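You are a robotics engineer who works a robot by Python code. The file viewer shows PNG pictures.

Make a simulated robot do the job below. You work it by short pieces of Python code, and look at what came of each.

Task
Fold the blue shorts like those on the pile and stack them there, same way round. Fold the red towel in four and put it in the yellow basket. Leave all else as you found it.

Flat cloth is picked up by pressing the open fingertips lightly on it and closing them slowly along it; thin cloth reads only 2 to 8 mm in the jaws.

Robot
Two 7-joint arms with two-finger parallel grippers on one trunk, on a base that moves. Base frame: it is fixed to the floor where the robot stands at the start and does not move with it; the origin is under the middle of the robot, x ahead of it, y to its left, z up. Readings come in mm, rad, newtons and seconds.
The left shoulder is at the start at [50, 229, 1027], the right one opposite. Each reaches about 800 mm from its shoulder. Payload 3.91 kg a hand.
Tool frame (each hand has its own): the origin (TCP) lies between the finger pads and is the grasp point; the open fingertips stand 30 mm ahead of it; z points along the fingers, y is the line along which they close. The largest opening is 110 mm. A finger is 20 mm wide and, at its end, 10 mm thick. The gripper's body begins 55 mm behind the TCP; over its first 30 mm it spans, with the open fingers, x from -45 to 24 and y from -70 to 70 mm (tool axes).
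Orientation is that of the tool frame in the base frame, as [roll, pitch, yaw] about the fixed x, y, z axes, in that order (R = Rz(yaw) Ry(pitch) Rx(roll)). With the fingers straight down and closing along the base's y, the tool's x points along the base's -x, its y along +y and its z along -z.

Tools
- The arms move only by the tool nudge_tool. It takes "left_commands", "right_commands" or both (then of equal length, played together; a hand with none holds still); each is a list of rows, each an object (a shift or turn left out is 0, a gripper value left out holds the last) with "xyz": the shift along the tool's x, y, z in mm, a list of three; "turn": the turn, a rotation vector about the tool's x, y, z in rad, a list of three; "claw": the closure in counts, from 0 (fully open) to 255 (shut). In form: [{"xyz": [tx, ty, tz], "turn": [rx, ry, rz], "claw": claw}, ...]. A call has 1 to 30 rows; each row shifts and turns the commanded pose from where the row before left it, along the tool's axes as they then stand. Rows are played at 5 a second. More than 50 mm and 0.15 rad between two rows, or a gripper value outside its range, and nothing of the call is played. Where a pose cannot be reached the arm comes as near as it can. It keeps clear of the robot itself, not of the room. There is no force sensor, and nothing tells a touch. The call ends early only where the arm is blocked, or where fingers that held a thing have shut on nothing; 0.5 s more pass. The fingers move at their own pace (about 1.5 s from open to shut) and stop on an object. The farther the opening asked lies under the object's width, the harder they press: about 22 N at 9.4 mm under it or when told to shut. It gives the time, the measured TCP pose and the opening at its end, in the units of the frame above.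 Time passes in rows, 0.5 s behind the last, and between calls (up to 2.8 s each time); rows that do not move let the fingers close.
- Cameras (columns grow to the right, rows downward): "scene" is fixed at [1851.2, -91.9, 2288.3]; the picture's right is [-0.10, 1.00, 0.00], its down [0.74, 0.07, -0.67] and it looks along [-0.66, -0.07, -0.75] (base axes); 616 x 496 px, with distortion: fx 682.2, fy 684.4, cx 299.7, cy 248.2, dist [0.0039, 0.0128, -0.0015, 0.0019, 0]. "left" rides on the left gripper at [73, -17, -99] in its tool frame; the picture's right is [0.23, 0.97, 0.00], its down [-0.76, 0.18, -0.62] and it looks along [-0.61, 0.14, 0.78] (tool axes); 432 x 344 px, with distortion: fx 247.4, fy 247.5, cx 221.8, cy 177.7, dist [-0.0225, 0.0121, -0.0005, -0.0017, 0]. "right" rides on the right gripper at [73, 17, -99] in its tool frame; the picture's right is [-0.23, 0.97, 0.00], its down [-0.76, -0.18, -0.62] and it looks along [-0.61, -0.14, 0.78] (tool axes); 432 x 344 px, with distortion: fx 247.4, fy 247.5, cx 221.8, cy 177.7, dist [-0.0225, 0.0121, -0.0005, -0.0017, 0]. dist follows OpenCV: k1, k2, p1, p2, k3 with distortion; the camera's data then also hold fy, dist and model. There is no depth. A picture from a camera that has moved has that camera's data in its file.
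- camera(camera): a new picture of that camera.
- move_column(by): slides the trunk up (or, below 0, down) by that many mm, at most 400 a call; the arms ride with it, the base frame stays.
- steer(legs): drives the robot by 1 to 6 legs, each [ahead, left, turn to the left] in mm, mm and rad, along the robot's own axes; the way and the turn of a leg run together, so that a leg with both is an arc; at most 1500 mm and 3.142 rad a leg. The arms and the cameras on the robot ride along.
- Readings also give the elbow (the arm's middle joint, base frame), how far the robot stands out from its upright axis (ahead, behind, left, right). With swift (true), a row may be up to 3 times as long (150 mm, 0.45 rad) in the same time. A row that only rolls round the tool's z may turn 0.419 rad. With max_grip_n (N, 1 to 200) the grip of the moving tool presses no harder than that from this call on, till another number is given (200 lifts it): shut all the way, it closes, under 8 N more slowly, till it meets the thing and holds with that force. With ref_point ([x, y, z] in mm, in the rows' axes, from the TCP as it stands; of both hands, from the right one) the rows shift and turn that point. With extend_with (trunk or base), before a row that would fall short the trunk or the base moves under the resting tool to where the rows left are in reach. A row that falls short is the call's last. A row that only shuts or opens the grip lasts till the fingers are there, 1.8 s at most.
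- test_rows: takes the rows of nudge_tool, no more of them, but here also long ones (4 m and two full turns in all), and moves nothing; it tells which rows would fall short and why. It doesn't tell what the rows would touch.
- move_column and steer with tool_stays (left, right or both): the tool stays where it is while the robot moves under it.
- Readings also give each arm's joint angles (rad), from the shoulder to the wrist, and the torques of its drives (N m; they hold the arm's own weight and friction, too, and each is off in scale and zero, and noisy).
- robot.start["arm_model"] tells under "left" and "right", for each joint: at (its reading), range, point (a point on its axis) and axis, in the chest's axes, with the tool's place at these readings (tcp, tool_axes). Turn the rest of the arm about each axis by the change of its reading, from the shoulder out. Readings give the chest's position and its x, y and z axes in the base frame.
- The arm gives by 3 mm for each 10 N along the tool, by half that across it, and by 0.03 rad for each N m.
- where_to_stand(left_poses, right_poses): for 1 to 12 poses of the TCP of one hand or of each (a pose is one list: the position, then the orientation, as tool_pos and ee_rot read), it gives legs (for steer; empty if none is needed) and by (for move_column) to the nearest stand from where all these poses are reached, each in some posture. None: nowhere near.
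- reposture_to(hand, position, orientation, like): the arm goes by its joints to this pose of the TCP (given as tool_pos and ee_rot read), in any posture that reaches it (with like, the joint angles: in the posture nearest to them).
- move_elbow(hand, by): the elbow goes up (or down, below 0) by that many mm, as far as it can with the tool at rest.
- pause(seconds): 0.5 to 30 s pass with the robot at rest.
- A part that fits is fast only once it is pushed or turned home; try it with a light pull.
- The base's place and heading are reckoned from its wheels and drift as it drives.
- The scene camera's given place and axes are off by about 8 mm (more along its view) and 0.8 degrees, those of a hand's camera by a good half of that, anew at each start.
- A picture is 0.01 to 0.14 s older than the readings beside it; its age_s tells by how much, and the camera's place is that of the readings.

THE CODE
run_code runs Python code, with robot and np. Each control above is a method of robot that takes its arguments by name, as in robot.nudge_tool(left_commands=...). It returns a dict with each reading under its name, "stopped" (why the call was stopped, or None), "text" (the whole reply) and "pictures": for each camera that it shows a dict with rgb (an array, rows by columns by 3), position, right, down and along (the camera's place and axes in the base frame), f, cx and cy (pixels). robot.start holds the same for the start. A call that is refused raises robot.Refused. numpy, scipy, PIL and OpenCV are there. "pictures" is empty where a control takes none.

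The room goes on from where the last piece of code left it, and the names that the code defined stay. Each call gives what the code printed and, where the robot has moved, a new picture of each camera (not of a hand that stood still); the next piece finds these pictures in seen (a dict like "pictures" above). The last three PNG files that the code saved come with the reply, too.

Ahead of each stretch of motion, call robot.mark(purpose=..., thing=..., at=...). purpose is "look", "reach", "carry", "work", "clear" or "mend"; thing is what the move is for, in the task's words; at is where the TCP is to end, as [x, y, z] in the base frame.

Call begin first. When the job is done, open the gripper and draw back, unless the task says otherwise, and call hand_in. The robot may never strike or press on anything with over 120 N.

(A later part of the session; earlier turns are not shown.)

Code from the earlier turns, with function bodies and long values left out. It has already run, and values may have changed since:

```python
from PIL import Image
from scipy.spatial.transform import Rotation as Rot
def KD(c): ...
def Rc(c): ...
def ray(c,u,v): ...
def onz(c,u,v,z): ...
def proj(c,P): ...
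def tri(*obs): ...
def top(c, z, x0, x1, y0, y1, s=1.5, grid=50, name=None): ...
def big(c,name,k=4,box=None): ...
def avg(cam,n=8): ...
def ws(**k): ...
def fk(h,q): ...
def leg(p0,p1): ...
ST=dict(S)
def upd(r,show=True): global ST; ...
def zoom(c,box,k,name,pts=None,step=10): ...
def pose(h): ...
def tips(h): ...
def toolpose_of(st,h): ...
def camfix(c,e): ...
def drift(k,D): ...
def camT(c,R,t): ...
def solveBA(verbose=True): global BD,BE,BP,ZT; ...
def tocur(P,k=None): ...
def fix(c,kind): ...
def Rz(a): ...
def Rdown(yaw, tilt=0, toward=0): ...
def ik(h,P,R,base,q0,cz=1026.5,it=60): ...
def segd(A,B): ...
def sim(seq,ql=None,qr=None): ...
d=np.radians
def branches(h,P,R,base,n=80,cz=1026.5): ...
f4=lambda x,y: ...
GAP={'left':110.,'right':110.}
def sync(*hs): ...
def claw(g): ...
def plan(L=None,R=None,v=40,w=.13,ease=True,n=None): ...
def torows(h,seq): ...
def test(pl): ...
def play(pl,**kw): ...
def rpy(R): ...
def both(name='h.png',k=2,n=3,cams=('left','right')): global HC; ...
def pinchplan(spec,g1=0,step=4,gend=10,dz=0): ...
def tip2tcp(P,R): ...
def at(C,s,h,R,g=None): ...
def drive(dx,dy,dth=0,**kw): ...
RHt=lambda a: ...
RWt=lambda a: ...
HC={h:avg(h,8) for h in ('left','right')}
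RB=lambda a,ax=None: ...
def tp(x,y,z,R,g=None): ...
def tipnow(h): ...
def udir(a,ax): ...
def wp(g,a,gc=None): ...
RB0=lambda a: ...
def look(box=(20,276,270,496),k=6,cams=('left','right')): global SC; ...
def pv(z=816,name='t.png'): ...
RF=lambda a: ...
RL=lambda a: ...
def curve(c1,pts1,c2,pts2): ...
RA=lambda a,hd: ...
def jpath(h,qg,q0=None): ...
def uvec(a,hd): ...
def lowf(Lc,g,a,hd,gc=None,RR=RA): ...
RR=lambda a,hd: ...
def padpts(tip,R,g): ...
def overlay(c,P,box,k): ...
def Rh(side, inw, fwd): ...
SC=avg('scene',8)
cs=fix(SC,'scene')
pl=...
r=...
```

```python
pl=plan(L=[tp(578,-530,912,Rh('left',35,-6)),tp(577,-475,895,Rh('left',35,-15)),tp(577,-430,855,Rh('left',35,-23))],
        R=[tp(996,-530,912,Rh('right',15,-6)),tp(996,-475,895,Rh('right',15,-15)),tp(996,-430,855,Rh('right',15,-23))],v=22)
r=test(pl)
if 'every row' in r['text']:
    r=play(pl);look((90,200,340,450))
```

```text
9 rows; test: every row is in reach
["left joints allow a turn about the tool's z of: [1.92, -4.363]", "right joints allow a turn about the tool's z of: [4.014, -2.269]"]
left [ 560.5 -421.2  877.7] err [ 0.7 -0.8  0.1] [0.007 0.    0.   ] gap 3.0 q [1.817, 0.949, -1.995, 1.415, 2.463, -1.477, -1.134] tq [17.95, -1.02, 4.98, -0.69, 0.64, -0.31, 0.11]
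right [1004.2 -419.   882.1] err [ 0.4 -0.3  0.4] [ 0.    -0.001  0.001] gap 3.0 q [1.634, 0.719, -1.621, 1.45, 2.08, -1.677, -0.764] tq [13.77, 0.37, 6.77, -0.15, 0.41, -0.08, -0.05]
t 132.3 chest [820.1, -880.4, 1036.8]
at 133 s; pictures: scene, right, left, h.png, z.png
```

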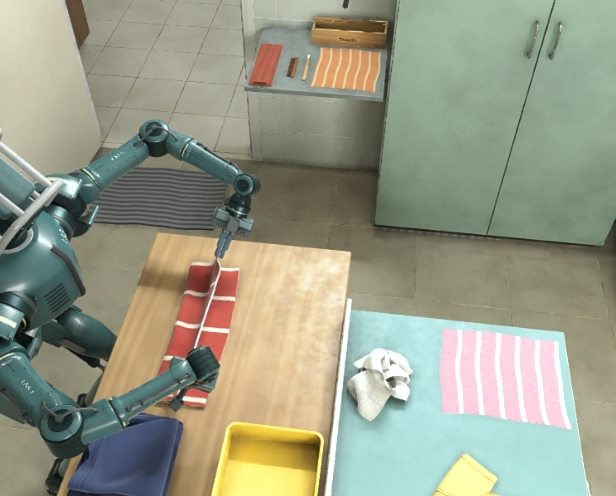

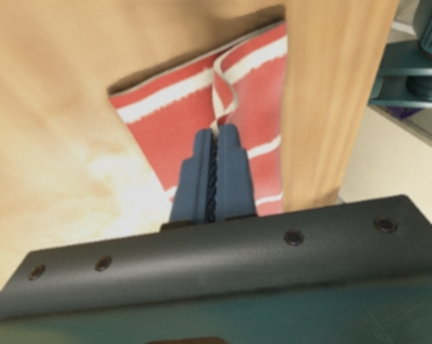

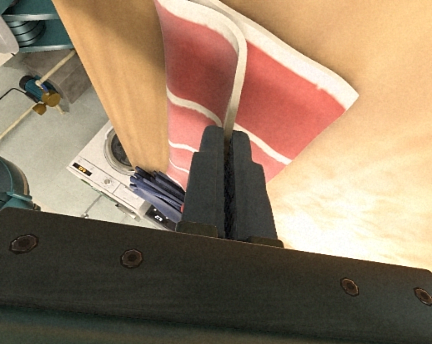

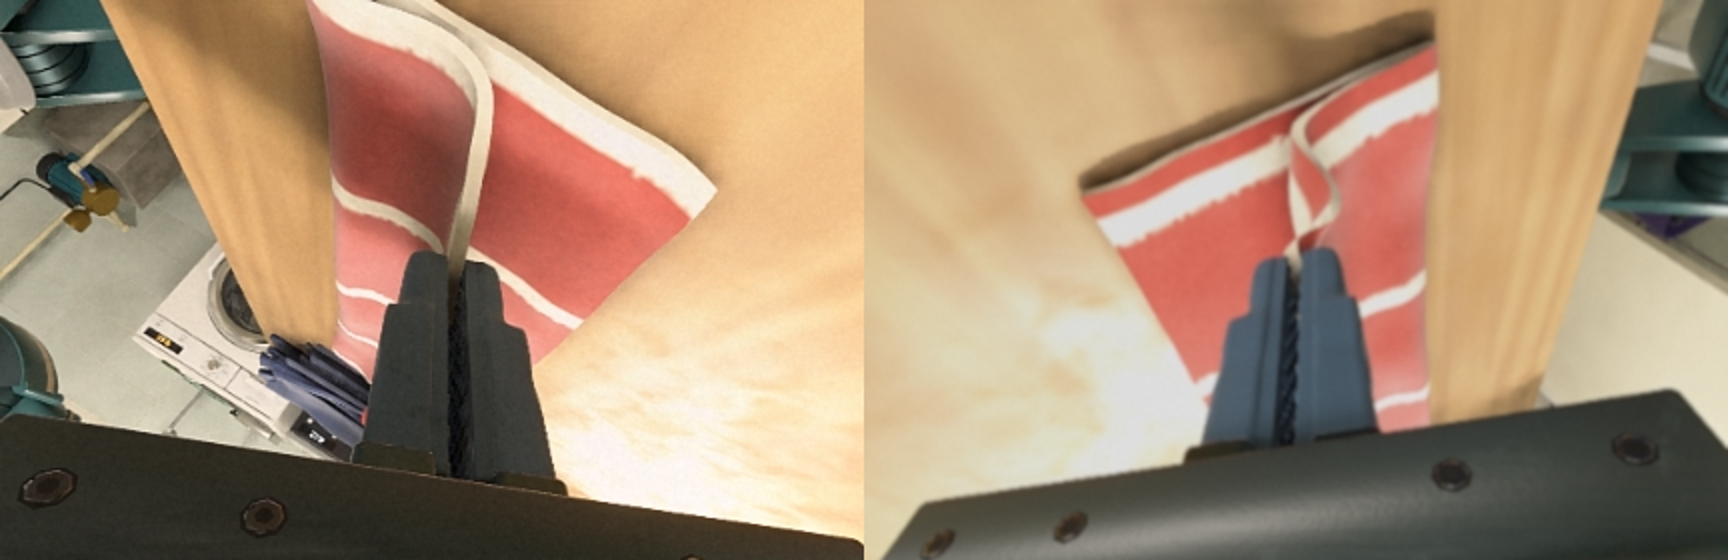

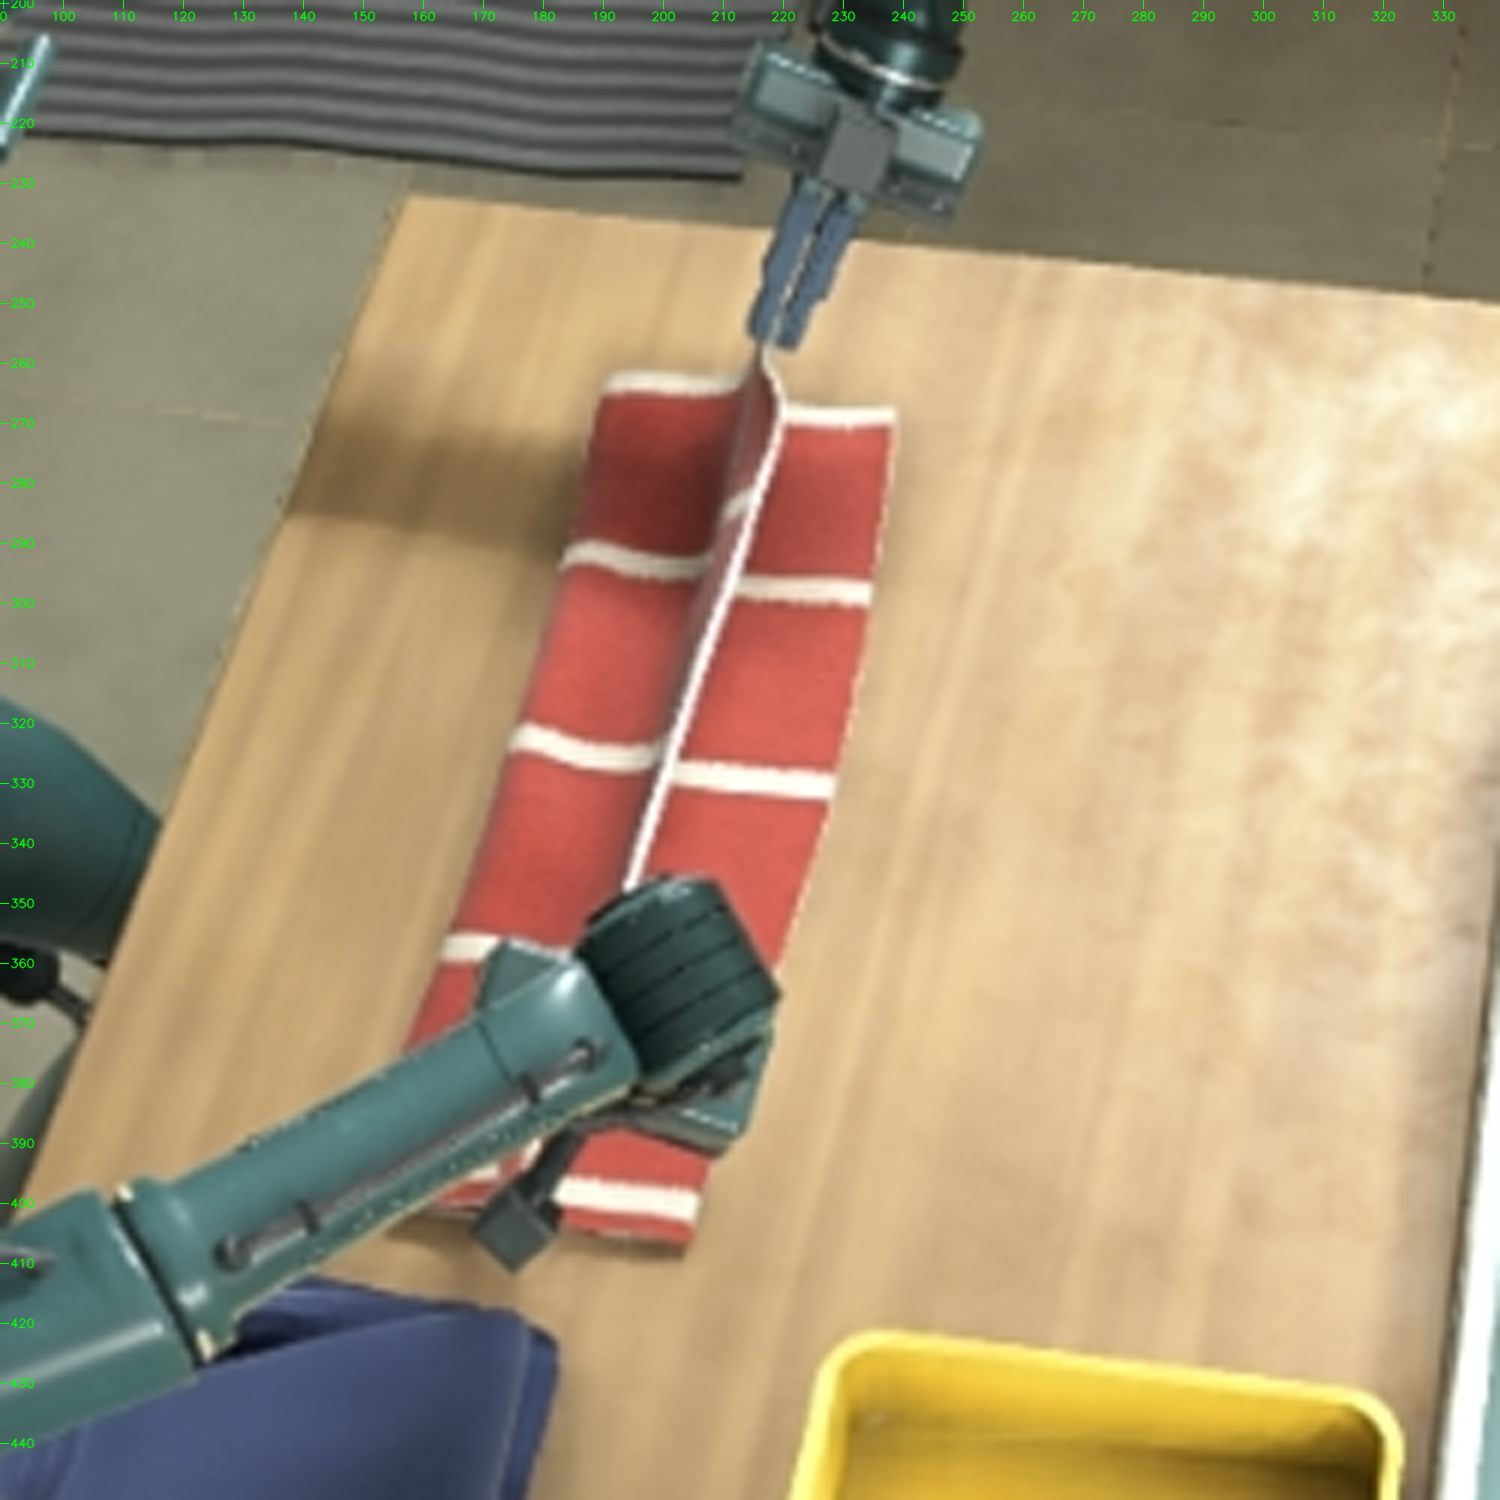

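```python
cl,cr,cs=fix(HC['left'],'left'),fix(HC['right'],'right'),fix(SC,'scene')
print('C',onz(cl,358.5,94.5,785).round(1),'D',onz(cr,109.5,96,785).round(1))
print('fold right',onz(cr,286,20,789).round(1),'left',onz(cl,154,0,792).round(1),[onz(cs,*uv,792).round(1).tolist() for uv in ((190,263),(183.5,292),(174.5,322),(163,357))])
print('top layer touch',onz(cr,218,60,790).round(1),onz(cl,228,25,791).round(1))
print('edge mid',onz(cs,201,327,852).round(1))
zoom(HC['left'],(140,0,380,170),6,'l.png');zoom(HC['right'],(95,0,305,170),6,'r.png')
```

```text
C [ 564.6 -376.9  785. ] D [1015.3 -381.3  785. ]
fold right [1013.4 -524.3  789. ] left [ 582.2 -521.1  792. ] [[566.5, -525.3, 792.0], [674.5, -517.8, 792.0], [779.0, -516.8, 792.0], [892.2, -518.2, 792.0]]
top layer touch [1008.  -463.3  790. ] [ 568.2 -467.4  791. ]
edge mid [ 827.4 -425.3  852. ]
at 133 s; pictures: l.png, r.png
```

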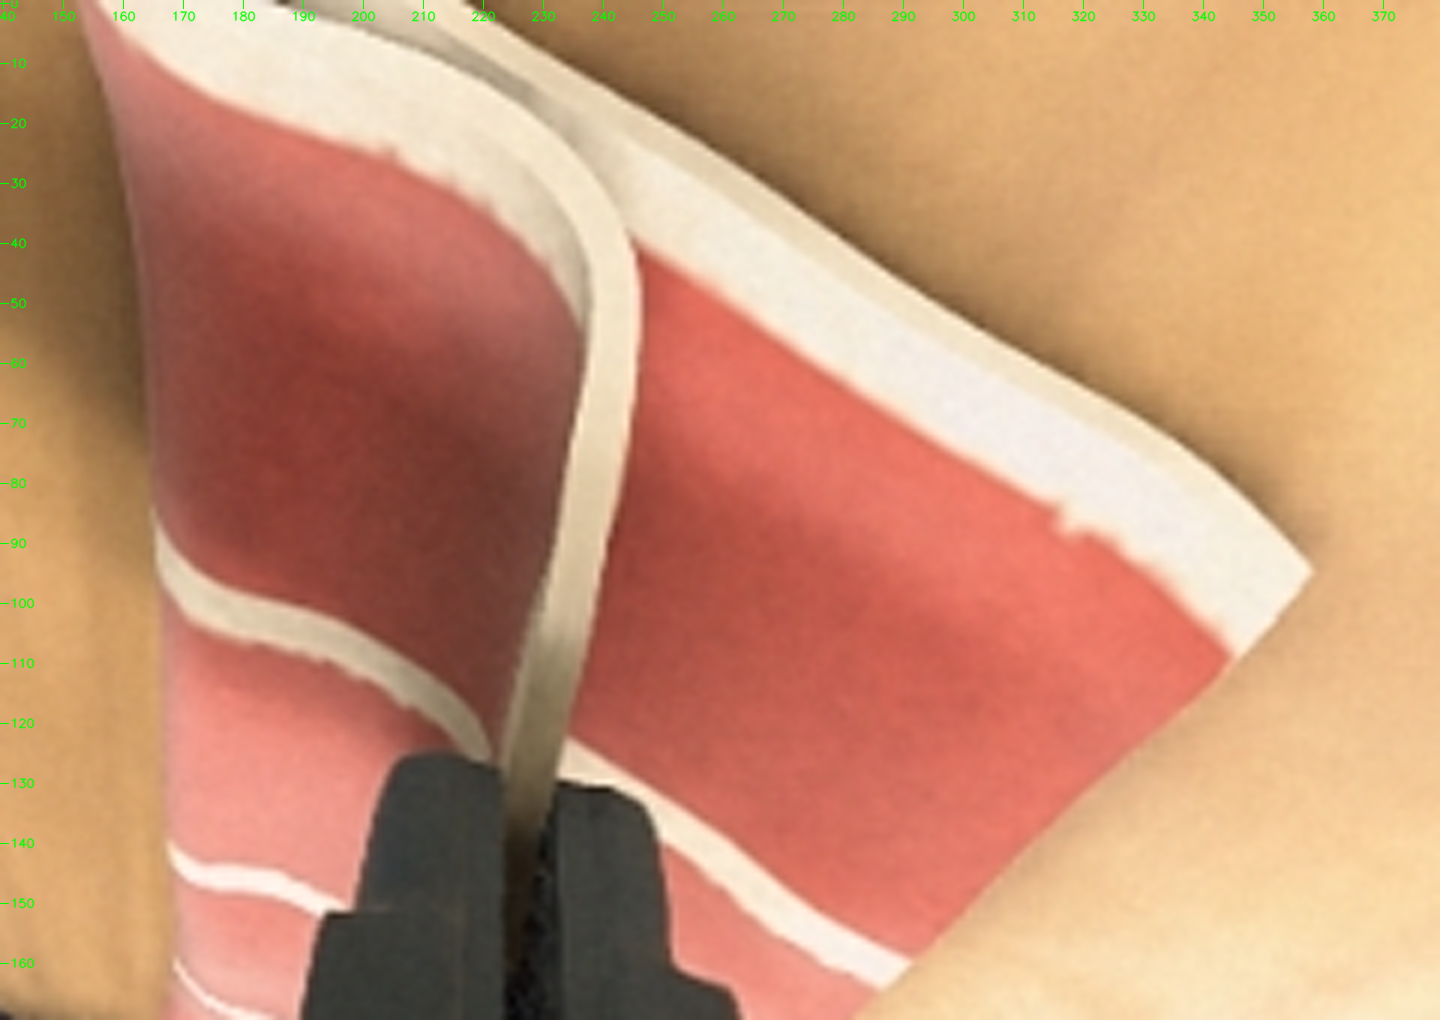

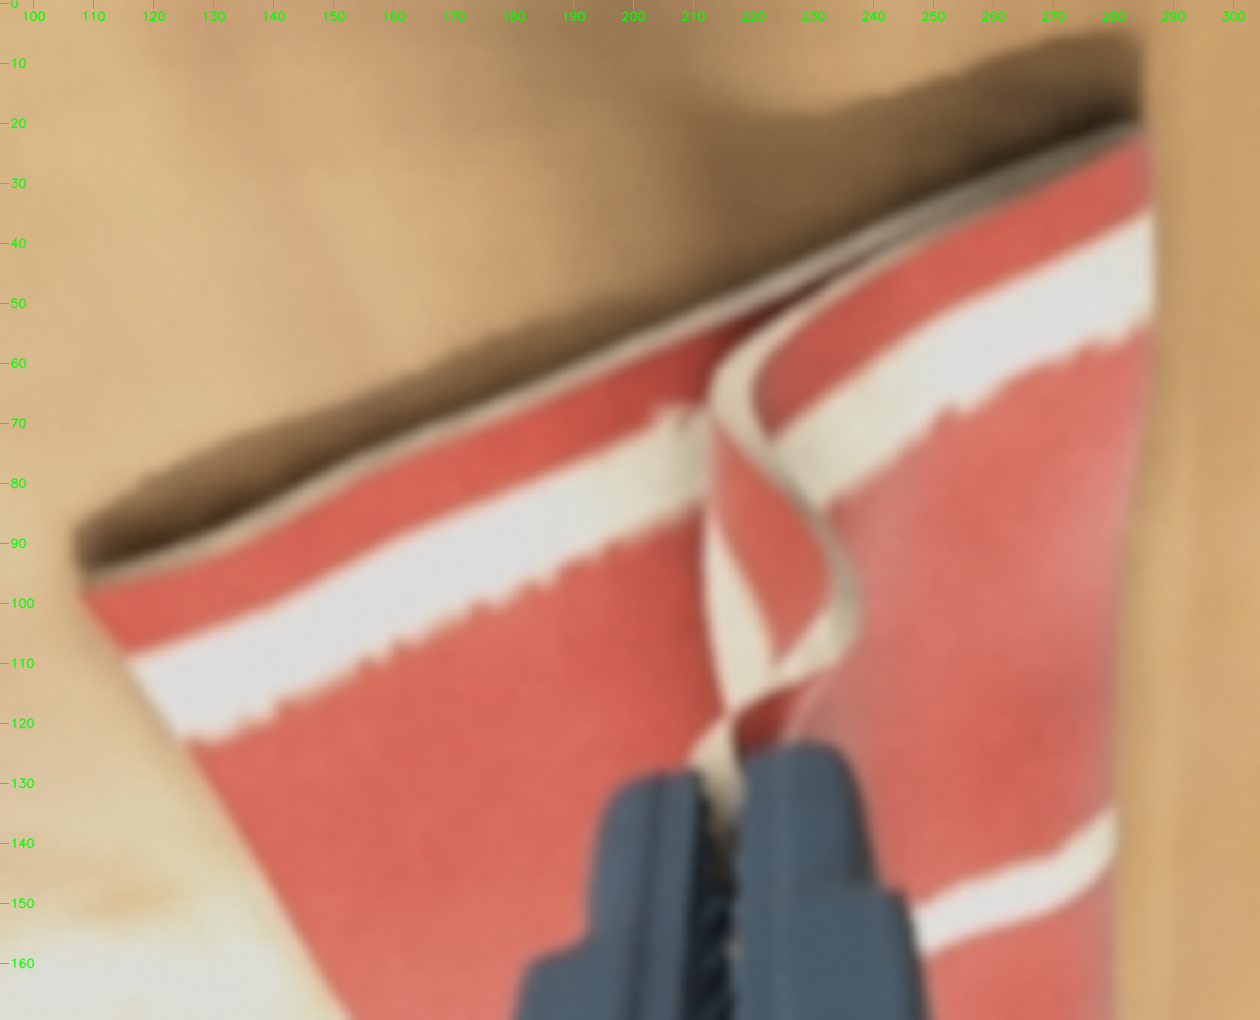

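```python
print(tipnow('left'),tipnow('right'),GAP)
```

```text
[ 577.7 -430.6  855. ] [ 996.5 -430.3  855.4] {'left': 0.0, 'right': 0.0}
at 133 s; pictures: none, as the robot has not moved
```

```python
look()
Image.fromarray(SC['rgb']).resize((1232,992),Image.BICUBIC).save('s.png')
pl=plan(L=[tp(577,-410,825,Rh('left',35,-25)),tp(577,-396,800,Rh('left',35,-28))],R=[tp(996,-410,825,Rh('right',15,-25)),tp(996,-397,800,Rh('right',15,-28))],v=20)
test(pl)
print(Rh('left',35,-28),Rh('right',15,-28))
```

```text
5 rows; test: every row is in reach
[[-8.19152044e-01  1.00317193e-16  5.73576436e-01]
 [-2.69277826e-01  8.82947593e-01 -3.84568590e-01]
 [-5.06437934e-01 -4.69471563e-01 -7.23268326e-01]] [[ 0.96592583  0.         -0.25881905]
 [-0.12150818 -0.88294759 -0.45347471]
 [-0.22852365  0.46947156 -0.85286188]]
at 133 s; pictures: scene, h.png, z.png, s.png
```

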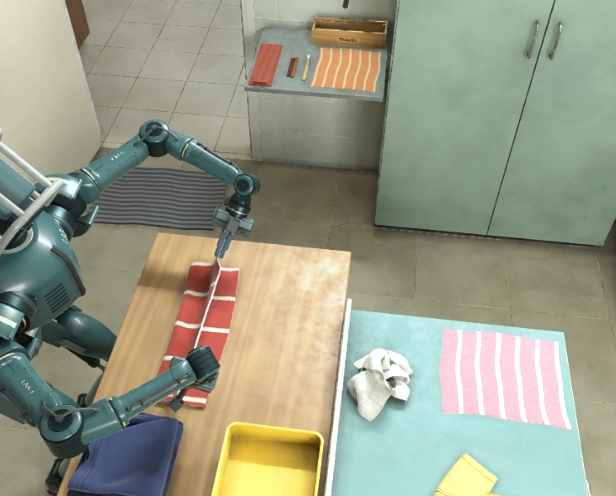

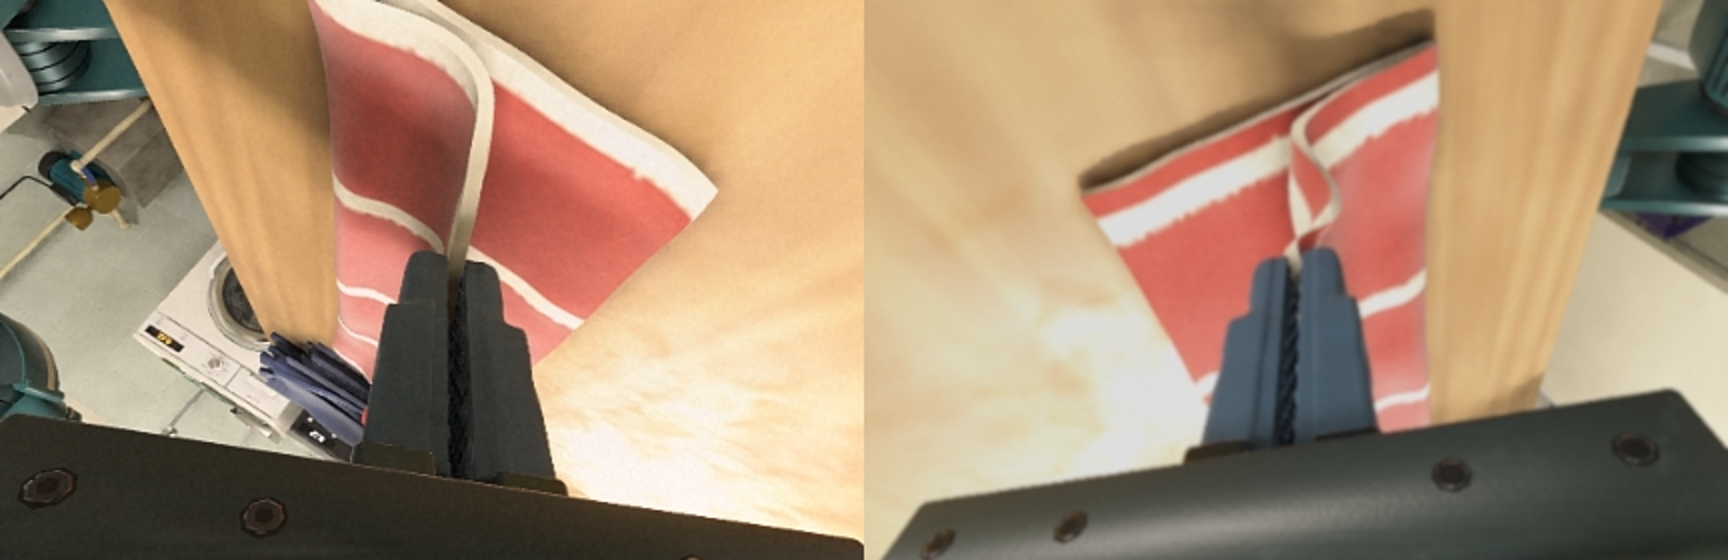

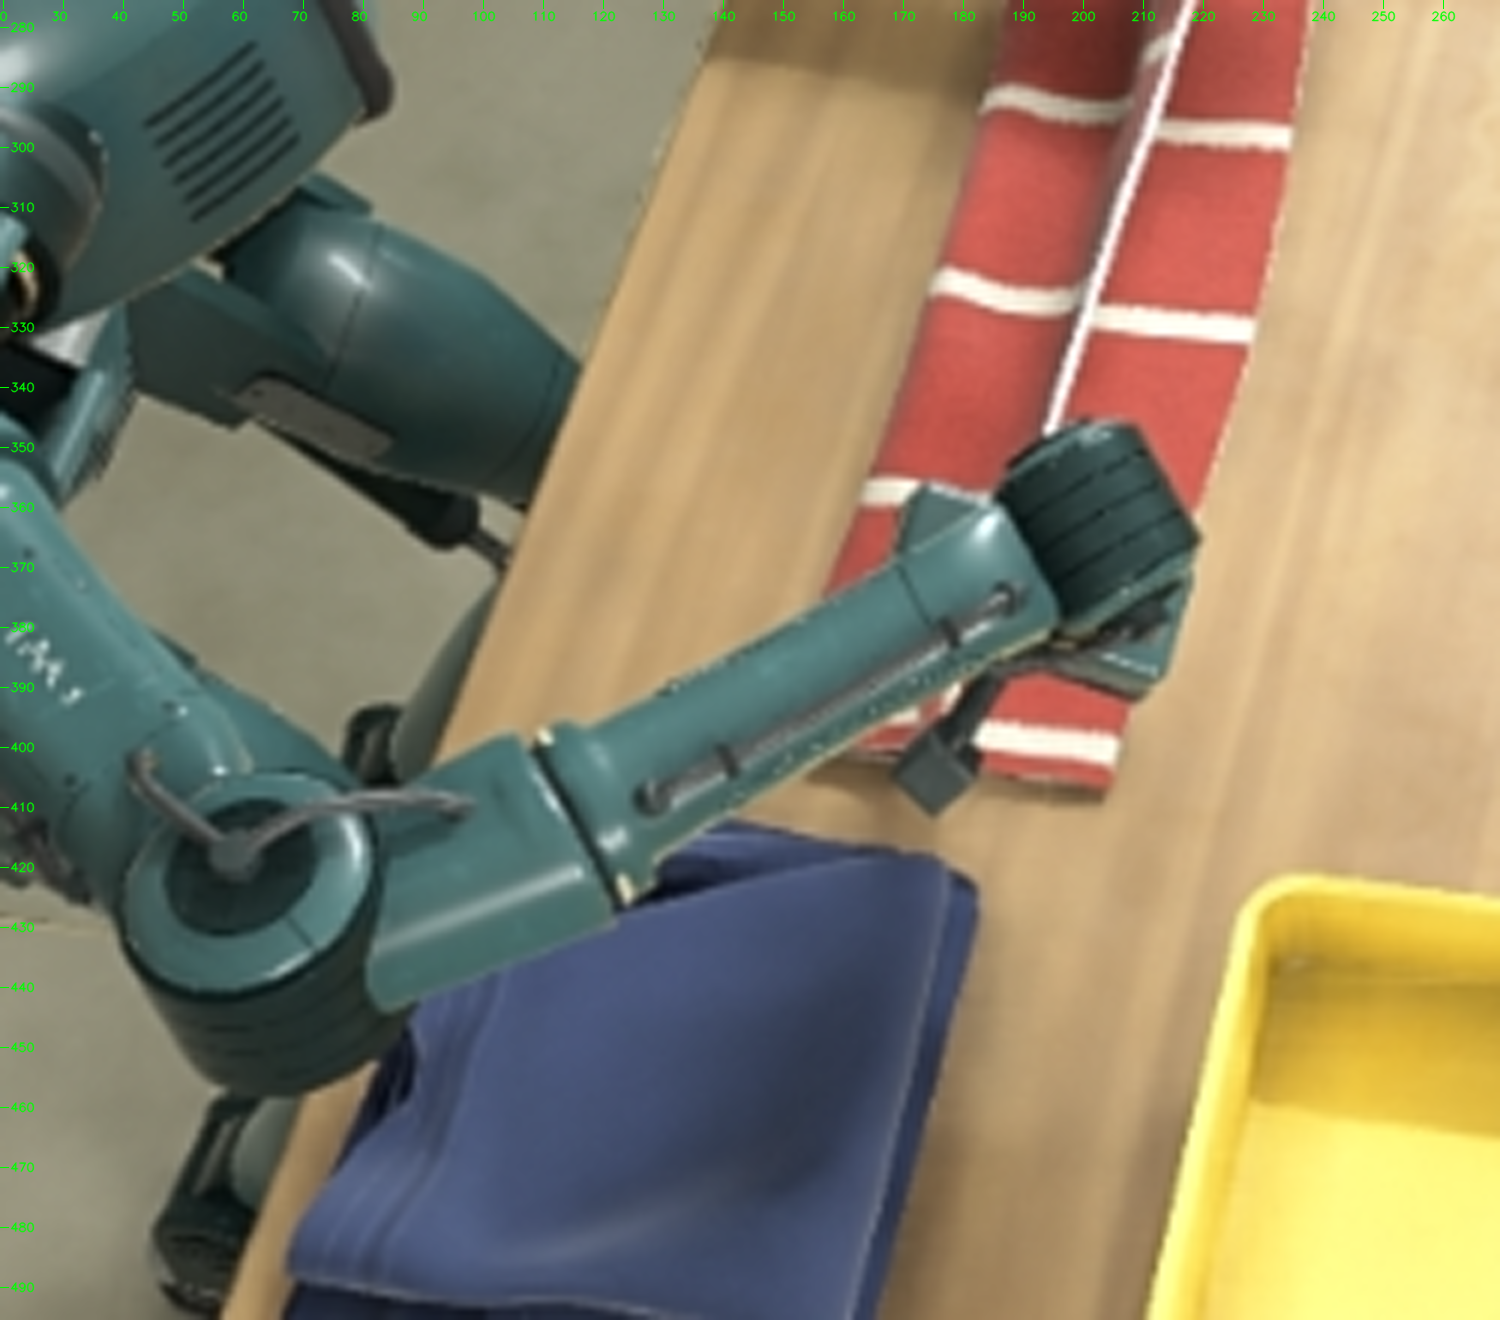

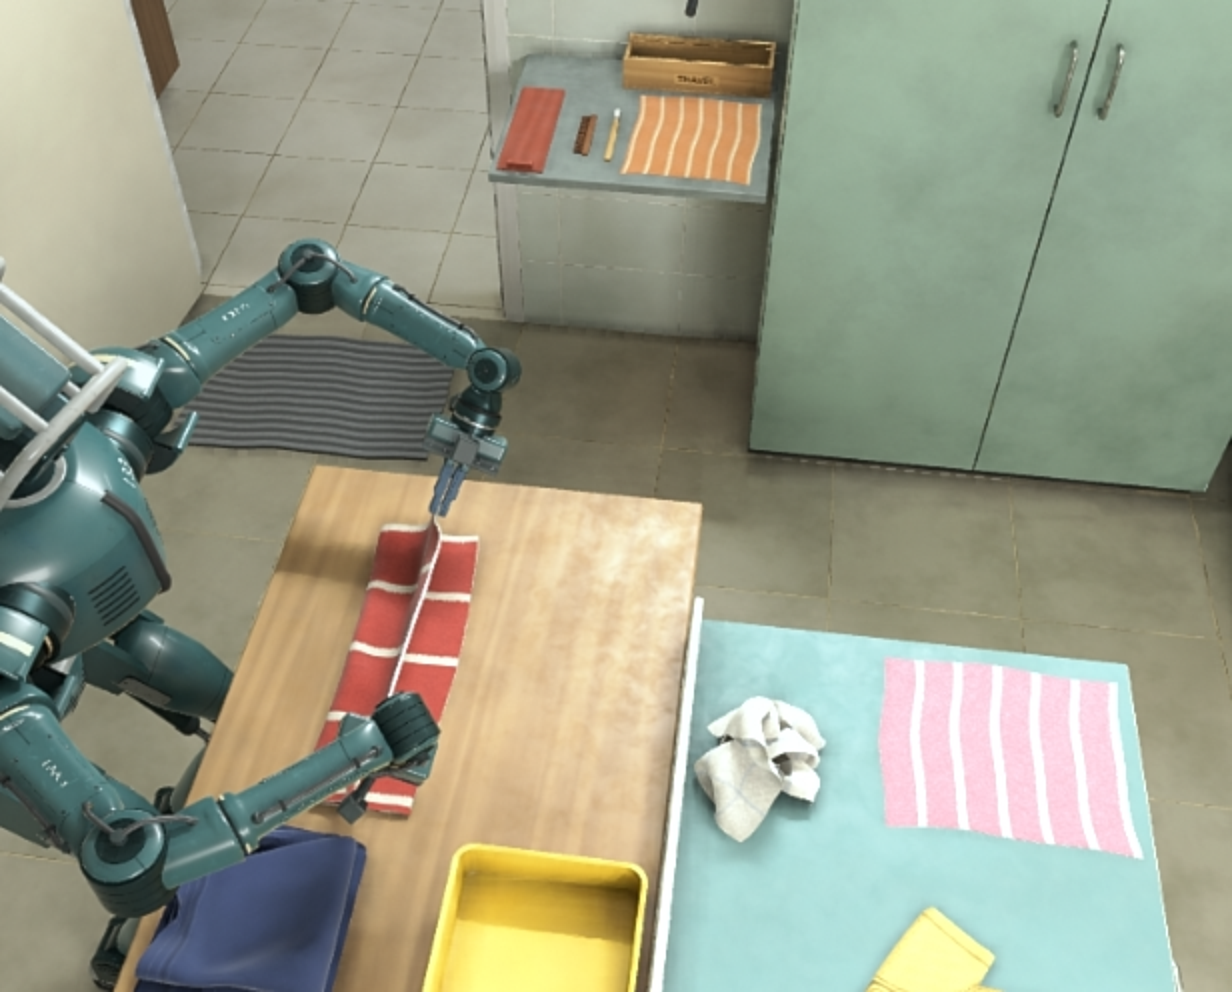

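```python
robot.mark(purpose='work',thing='red towel',at=list(pl['right'][-1][0].round(0)))
r=play(pl)
look(box=(120,230,290,430),k=6)
```

```text
["left joints allow a turn about the tool's z of: [1.92, -4.363]", "right joints allow a turn about the tool's z of: [4.189, -2.094]"]
left [ 561.  -384.9  824. ] err [ 1.2 -0.4  2.3] [-0.002  0.001 -0.003] gap 3.3 q [1.641, 0.763, -1.976, 1.089, 2.505, -1.569, -1.241] tq [18.26, -0.51, 3.58, -1.13, 0.06, 0.07, 0.02]
right [1004.3 -383.7  826.4] err [ 0.5 -0.3  0.8] [ 0.003 -0.002  0.004] gap 3.0 q [1.548, 0.565, -1.686, 1.145, 2.089, -1.702, -0.929] tq [15.78, -0.23, 5.82, -0.22, 0.36, -0.36, -0.02]
t 134.2 chest [820.3, -880.6, 1033.6]
at 134 s; pictures: scene, right, left, h.png, z.png
```

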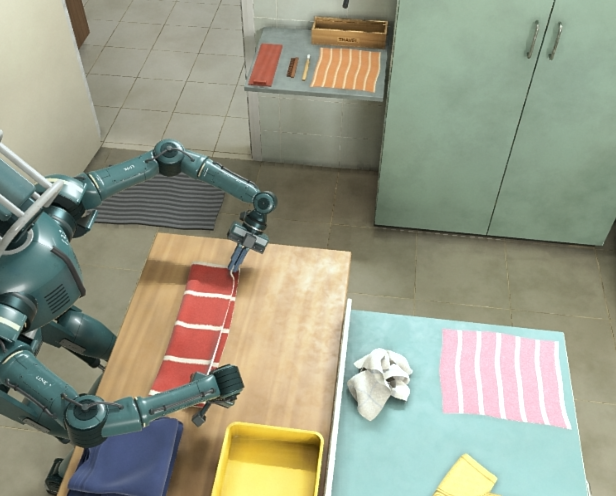

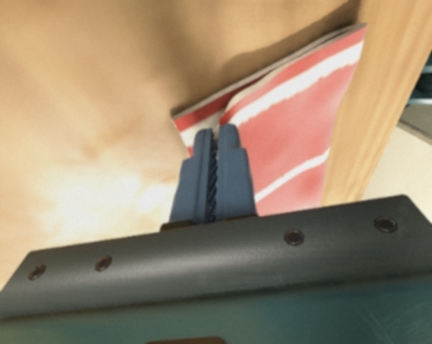

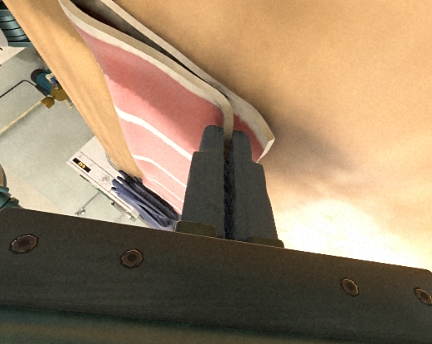

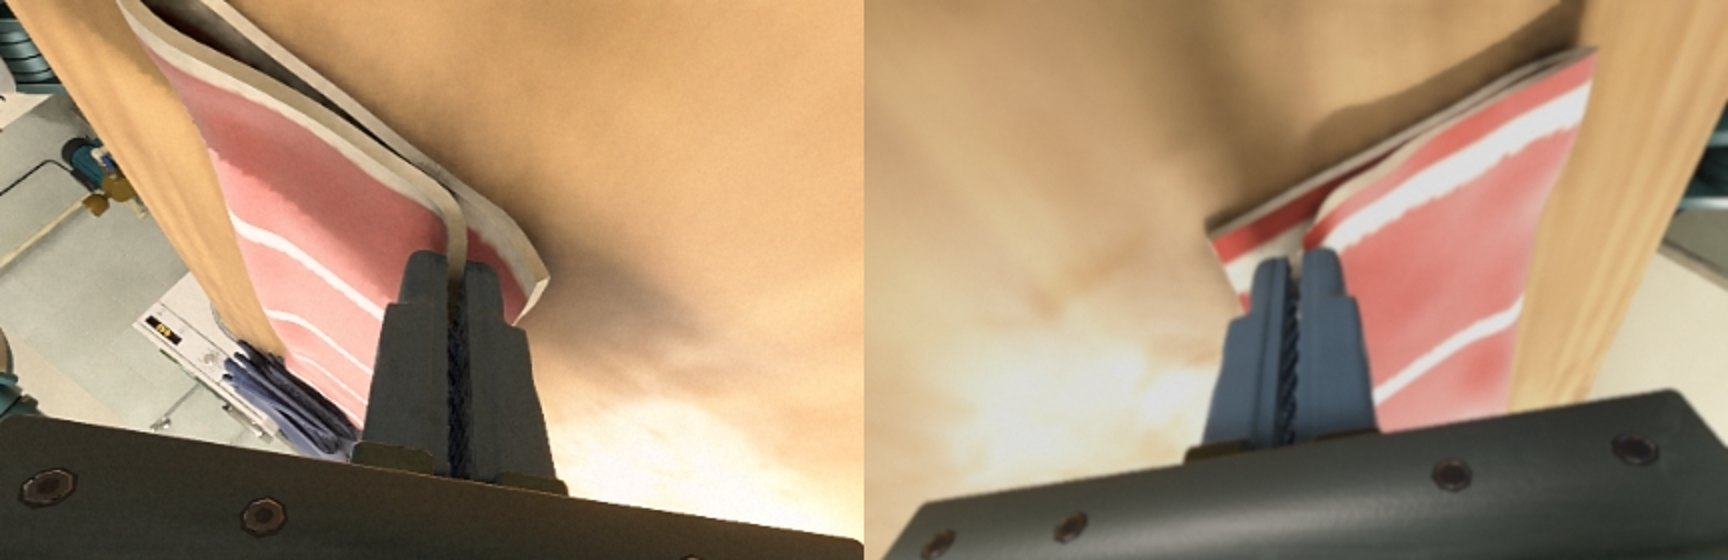

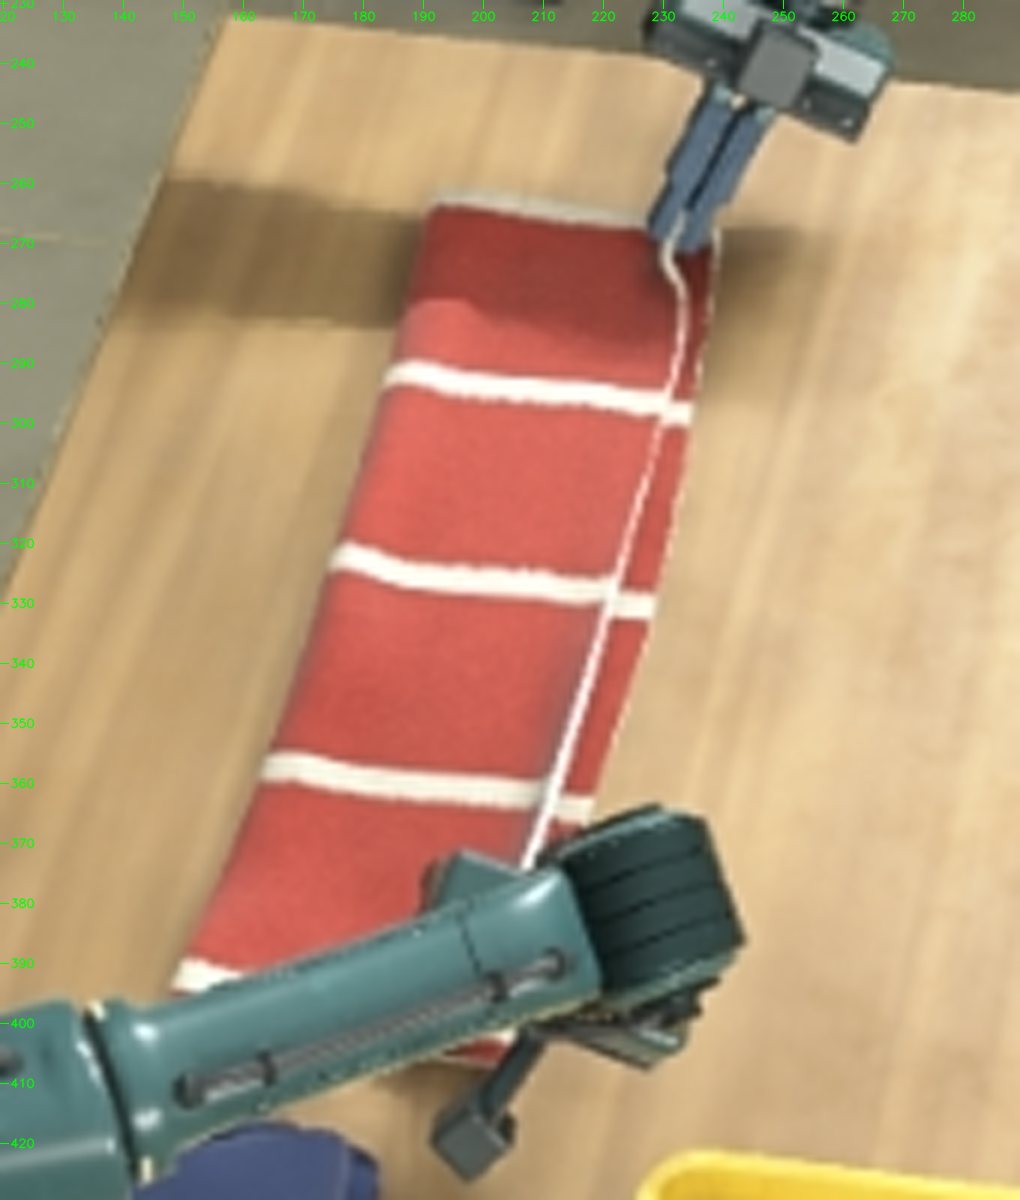

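```python
def Rq(yaw,fwd,tx): return Rot.from_rotvec([0,-d(tx),0]).as_matrix()@Rdown(d(yaw),d(fwd),d(90))
b0=ST['robot x, y, heading'];cz=1034
def T(x,y,z,R): return (tip2tcp([x,y,z],R),R)
for yl,yr in ((90,90),(270,-90)):
    print('---',yl,yr)
    ym=(180+yl)/2
    seq=[(b0,T(600,-380,880,Rq(180,-10,20)),T(1030,-380,900,Rq(0,-10,-10)),cz),
     (b0,T(780,-420,900,Rq(ym,0,5)),T(1150,-420,950,Rq(yr/2,0,0)),cz),
     (b0,T(990,-450,850,Rq(yl,0,-5)),T(1250,-450,980,Rq(yr,10,0)),cz),
     (b0,T(990,-450,783,Rq(yl,0,-5)),T(1250,-450,980,Rq(yr,10,0)),cz),
     (b0,T(820,-450,960,Rq(yl,0,0)),T(1250,-450,980,Rq(yr,10,0)),cz),
     (b0,T(680,-450,900,Rq(yl,0,25)),T(1050,-450,950,Rq(yr,10,0)),cz),
     (b0,T(580,-450,805,Rq(yl,0,45)),T(900,-450,900,Rq(yr,15,0)),cz),
     (b0,T(520,-480,900,Rq(yl,0,35)),T(770,-450,785,Rq(yr,20,-5)),cz),
     (b0,T(520,-550,950,Rq(yl,0,15)),T(790,-450,1050,Rq(yr,20,0)),cz)]
    b1=[b0[0]+230,b0[1],b0[2]]
    seq+=[(b1,T(750,-550,950,Rq(yl,0,15)),T(1050,-300,1070,Rq(yr,20,0)),cz),
      (b1,T(750,-550,950,Rq(yl,0,15)),T(1130,-196,1000,Rq(yr,20,0)),cz),
      (b1,T(750,-550,950,Rq(yl,0,15)),T(1250,-196,900,Rq(yr,20,0)),cz),
      (b1,T(750,-550,950,Rq(yl,0,15)),T(1320,-196,820,Rq(yr,20,-20)),cz)]
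    sim(seq)
```

```text
--- 90 90
L [ 1.94  0.79 -2.    1.39  2.24 -1.45 -1.11] 0 0.0 R [ 1.78  0.7  -1.65  1.38  1.96 -1.69 -0.89] 0 0.0 sep 446.0 elb [ 389. -608. 1110.] [1238. -588. 1084.]
L [ 2.03  0.38 -1.9   1.62  2.03 -1.33 -1.22] 0 0.0 R [ 1.91  1.02 -1.6   1.65  1.77 -1.82 -1.72] 0 0.0 sep 376.0 elb [ 498. -561. 1158.] [1307. -664. 1093.]
L [ 1.84 -0.39 -1.84  0.93  1.97 -1.51 -1.88] 0 0.0 R [ 1.98  1.32 -1.53  1.72  1.67 -1.82 -2.73] 0 0.0 sep 241.0 elb [ 731. -558. 1103.] [1348. -744. 1073.]
L [ 1.71 -0.4  -1.92  0.93  1.9  -1.42 -1.86] 0 0.0 R [ 1.98  1.32 -1.53  1.72  1.67 -1.82 -2.73] 0 0.0 sep 241.0 elb [ 734. -553. 1067.] [1348. -744. 1073.]
L [ 2.06  0.25 -1.73  1.55  2.05 -1.56 -1.88] 0 0.0 R [ 1.98  1.32 -1.53  1.72  1.67 -1.82 -2.73] 0 0.0 sep 430.0 elb [ 539. -557. 1175.] [1348. -744. 1073.]
L [ 1.85  0.96 -1.71  1.91  2.01 -1.25 -2.22] 0 0.0 R [ 1.92  0.96 -1.55  1.98  1.73 -1.68 -2.11] 0 0.0 sep 386.0 elb [ 354. -639. 1086.] [1295. -650. 1102.]
L [ 1.51  1.28 -1.73  1.75  2.3  -1.08 -2.94] 0 0.0 R [ 1.85  0.54 -1.62  1.99  1.57 -1.53 -1.7 ] 0 0.0 sep 356.0 elb [ 304. -718. 1024.] [1195. -566. 1109.]
L [ 1.76  1.42 -1.64  1.83  2.19 -1.43 -2.73] 0 0.0 R [ 1.64  0.16 -1.77  1.82  1.22 -1.33 -1.4 ] 0 0.0 sep 279.0 elb [ 291. -760. 1046.] [1083. -523. 1051.]
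L [ 1.96  1.44 -1.52  2.12  2.05 -1.73 -2.36] 0 0.0 R [ 2.07  0.15 -1.42  1.57  1.72 -1.74 -1.7 ] 0 0.0 sep 307.0 elb [ 290. -772. 1058.] [1080. -562. 1186.]
L [ 1.96  1.44 -1.52  2.12  2.05 -1.73 -2.36] 0 0.0 R [ 2.02  0.01 -1.49  0.9   1.6  -1.7  -2.25] 0 0.0 sep 406.0 elb [ 520. -772. 1058.] [1268. -553. 1171.]
L [ 1.96  1.44 -1.52  2.12  2.05 -1.73 -2.36] 0 0.0 R [ 1.87 -0.06 -1.55  0.41  1.53 -1.53 -2.68] 0 0.0 sep 455.0 elb [ 520. -772. 1058.] [1245. -536. 1124.]
L [ 1.96  1.44 -1.52  2.12  2.05 -1.73 -2.36] 0 0.0 R [ 1.71  0.38 -1.6   0.91  1.48 -1.37 -2.61] 0 0.0 sep 458.0 elb [ 520. -772. 1058.] [1381. -540. 1075.]
L [ 1.96  1.44 -1.52  2.12  2.05 -1.73 -2.36] 0 0.0 R [ 1.48  0.61 -1.44  0.86  1.71 -1.16 -2.89] 0 0.0 sep 458.0 elb [ 520. -772. 1058.] [1444. -567. 1013.]
--- 270 -90
L [ 1.94  0.79 -2.    1.39  2.24 -1.45 -1.11] 0 0.0 R [ 1.78  0.7  -1.65  1.38  1.96 -1.69 -0.89] 0 0.0 sep 446.0 elb [ 389. -608. 1110.] [1238. -588. 1084.]
L [ 2.18  0.31 -2.11  1.62  2.2  -1.19  0.26] 0 0.0 R [ 2.    1.02 -1.73  1.65  1.81 -1.77 -0.16] 0 0.0 sep 376.0 elb [ 516. -576. 1197.] [1307. -669. 1107.]
L [ 1.9  -0.4  -1.94  0.93  2.09 -1.46  1.24] 3 0.0 R [ 2.13  1.32 -1.71  1.72  1.7  -1.78  0.41] 0 0.0 sep 243.0 elb [ 734. -564. 1117.] [1348. -749. 1083.]
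L [ 1.72 -0.4  -1.93  0.93  1.91 -1.41  1.28] 1 0.0 R [ 2.13  1.32 -1.71  1.72  1.7  -1.78  0.41] 0 0.0 sep 242.0 elb [ 734. -553. 1068.] [1348. -749. 1083.]
L [ 2.07  0.24 -1.74  1.55  2.06 -1.55  1.26] 0 0.0 R [ 2.13  1.32 -1.71  1.72  1.7  -1.78  0.41] 0 0.0 sep 430.0 elb [ 540. -559. 1178.] [1348. -749. 1083.]
L [ 1.87  0.95 -1.73  1.91  2.02 -1.24  0.91] 0 0.0 R [ 2.06  0.95 -1.72  1.98  1.78 -1.6   1.01] 0 0.0 sep 386.0 elb [ 354. -639. 1088.] [1294. -658. 1124.]
L [ 1.53  1.27 -1.75  1.75  2.31 -1.07  0.2 ] 0 0.0 R [ 1.97  0.52 -1.75  1.99  1.64 -1.42  1.44] 0 0.0 sep 356.0 elb [ 304. -718. 1026.] [1192. -575. 1140.]
L [ 1.78  1.42 -1.66  1.83  2.19 -1.43  0.41] 0 0.0 R [ 1.75  0.13 -1.88  1.82  1.3  -1.21  1.78] 0 0.0 sep 279.0 elb [ 291. -761. 1046.] [1074. -525. 1083.]
L [ 1.98  1.44 -1.54  2.12  2.05 -1.73  0.78] 0 0.0 R [ 2.17  0.16 -1.53  1.57  1.82 -1.64  1.42] 0 0.0 sep 307.0 elb [ 290. -772. 1058.] [1082. -577. 1209.]
L [ 1.98  1.44 -1.54  2.12  2.05 -1.73  0.78] 0 0.0 R [ 2.08  0.02 -1.61  0.9   1.72 -1.64  0.88] 0 0.0 sep 406.0 elb [ 520. -772. 1058.] [1269. -560. 1184.]
L [ 1.98  1.44 -1.54  2.12  2.05 -1.73  0.78] 0 0.0 R [ 1.89 -0.06 -1.67  0.41  1.65 -1.51  0.46] 0 0.0 sep 455.0 elb [ 520. -772. 1058.] [1245. -538. 1129.]
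L [ 1.98  1.44 -1.54  2.12  2.05 -1.73  0.78] 0 0.0 R [ 1.77  0.38 -1.72  0.91  1.59 -1.32  0.53] 0 0.0 sep 458.0 elb [ 520. -772. 1058.] [1380. -542. 1088.]
L [ 1.98  1.44 -1.54  2.12  2.05 -1.73  0.78] 0 0.0 R [ 1.53  0.61 -1.57  0.86  1.81 -1.12  0.25] 0 0.0 sep 458.0 elb [ 520. -772. 1058.] [1445. -567. 1024.]
at 134 s; pictures: none, as the robot has not moved
```

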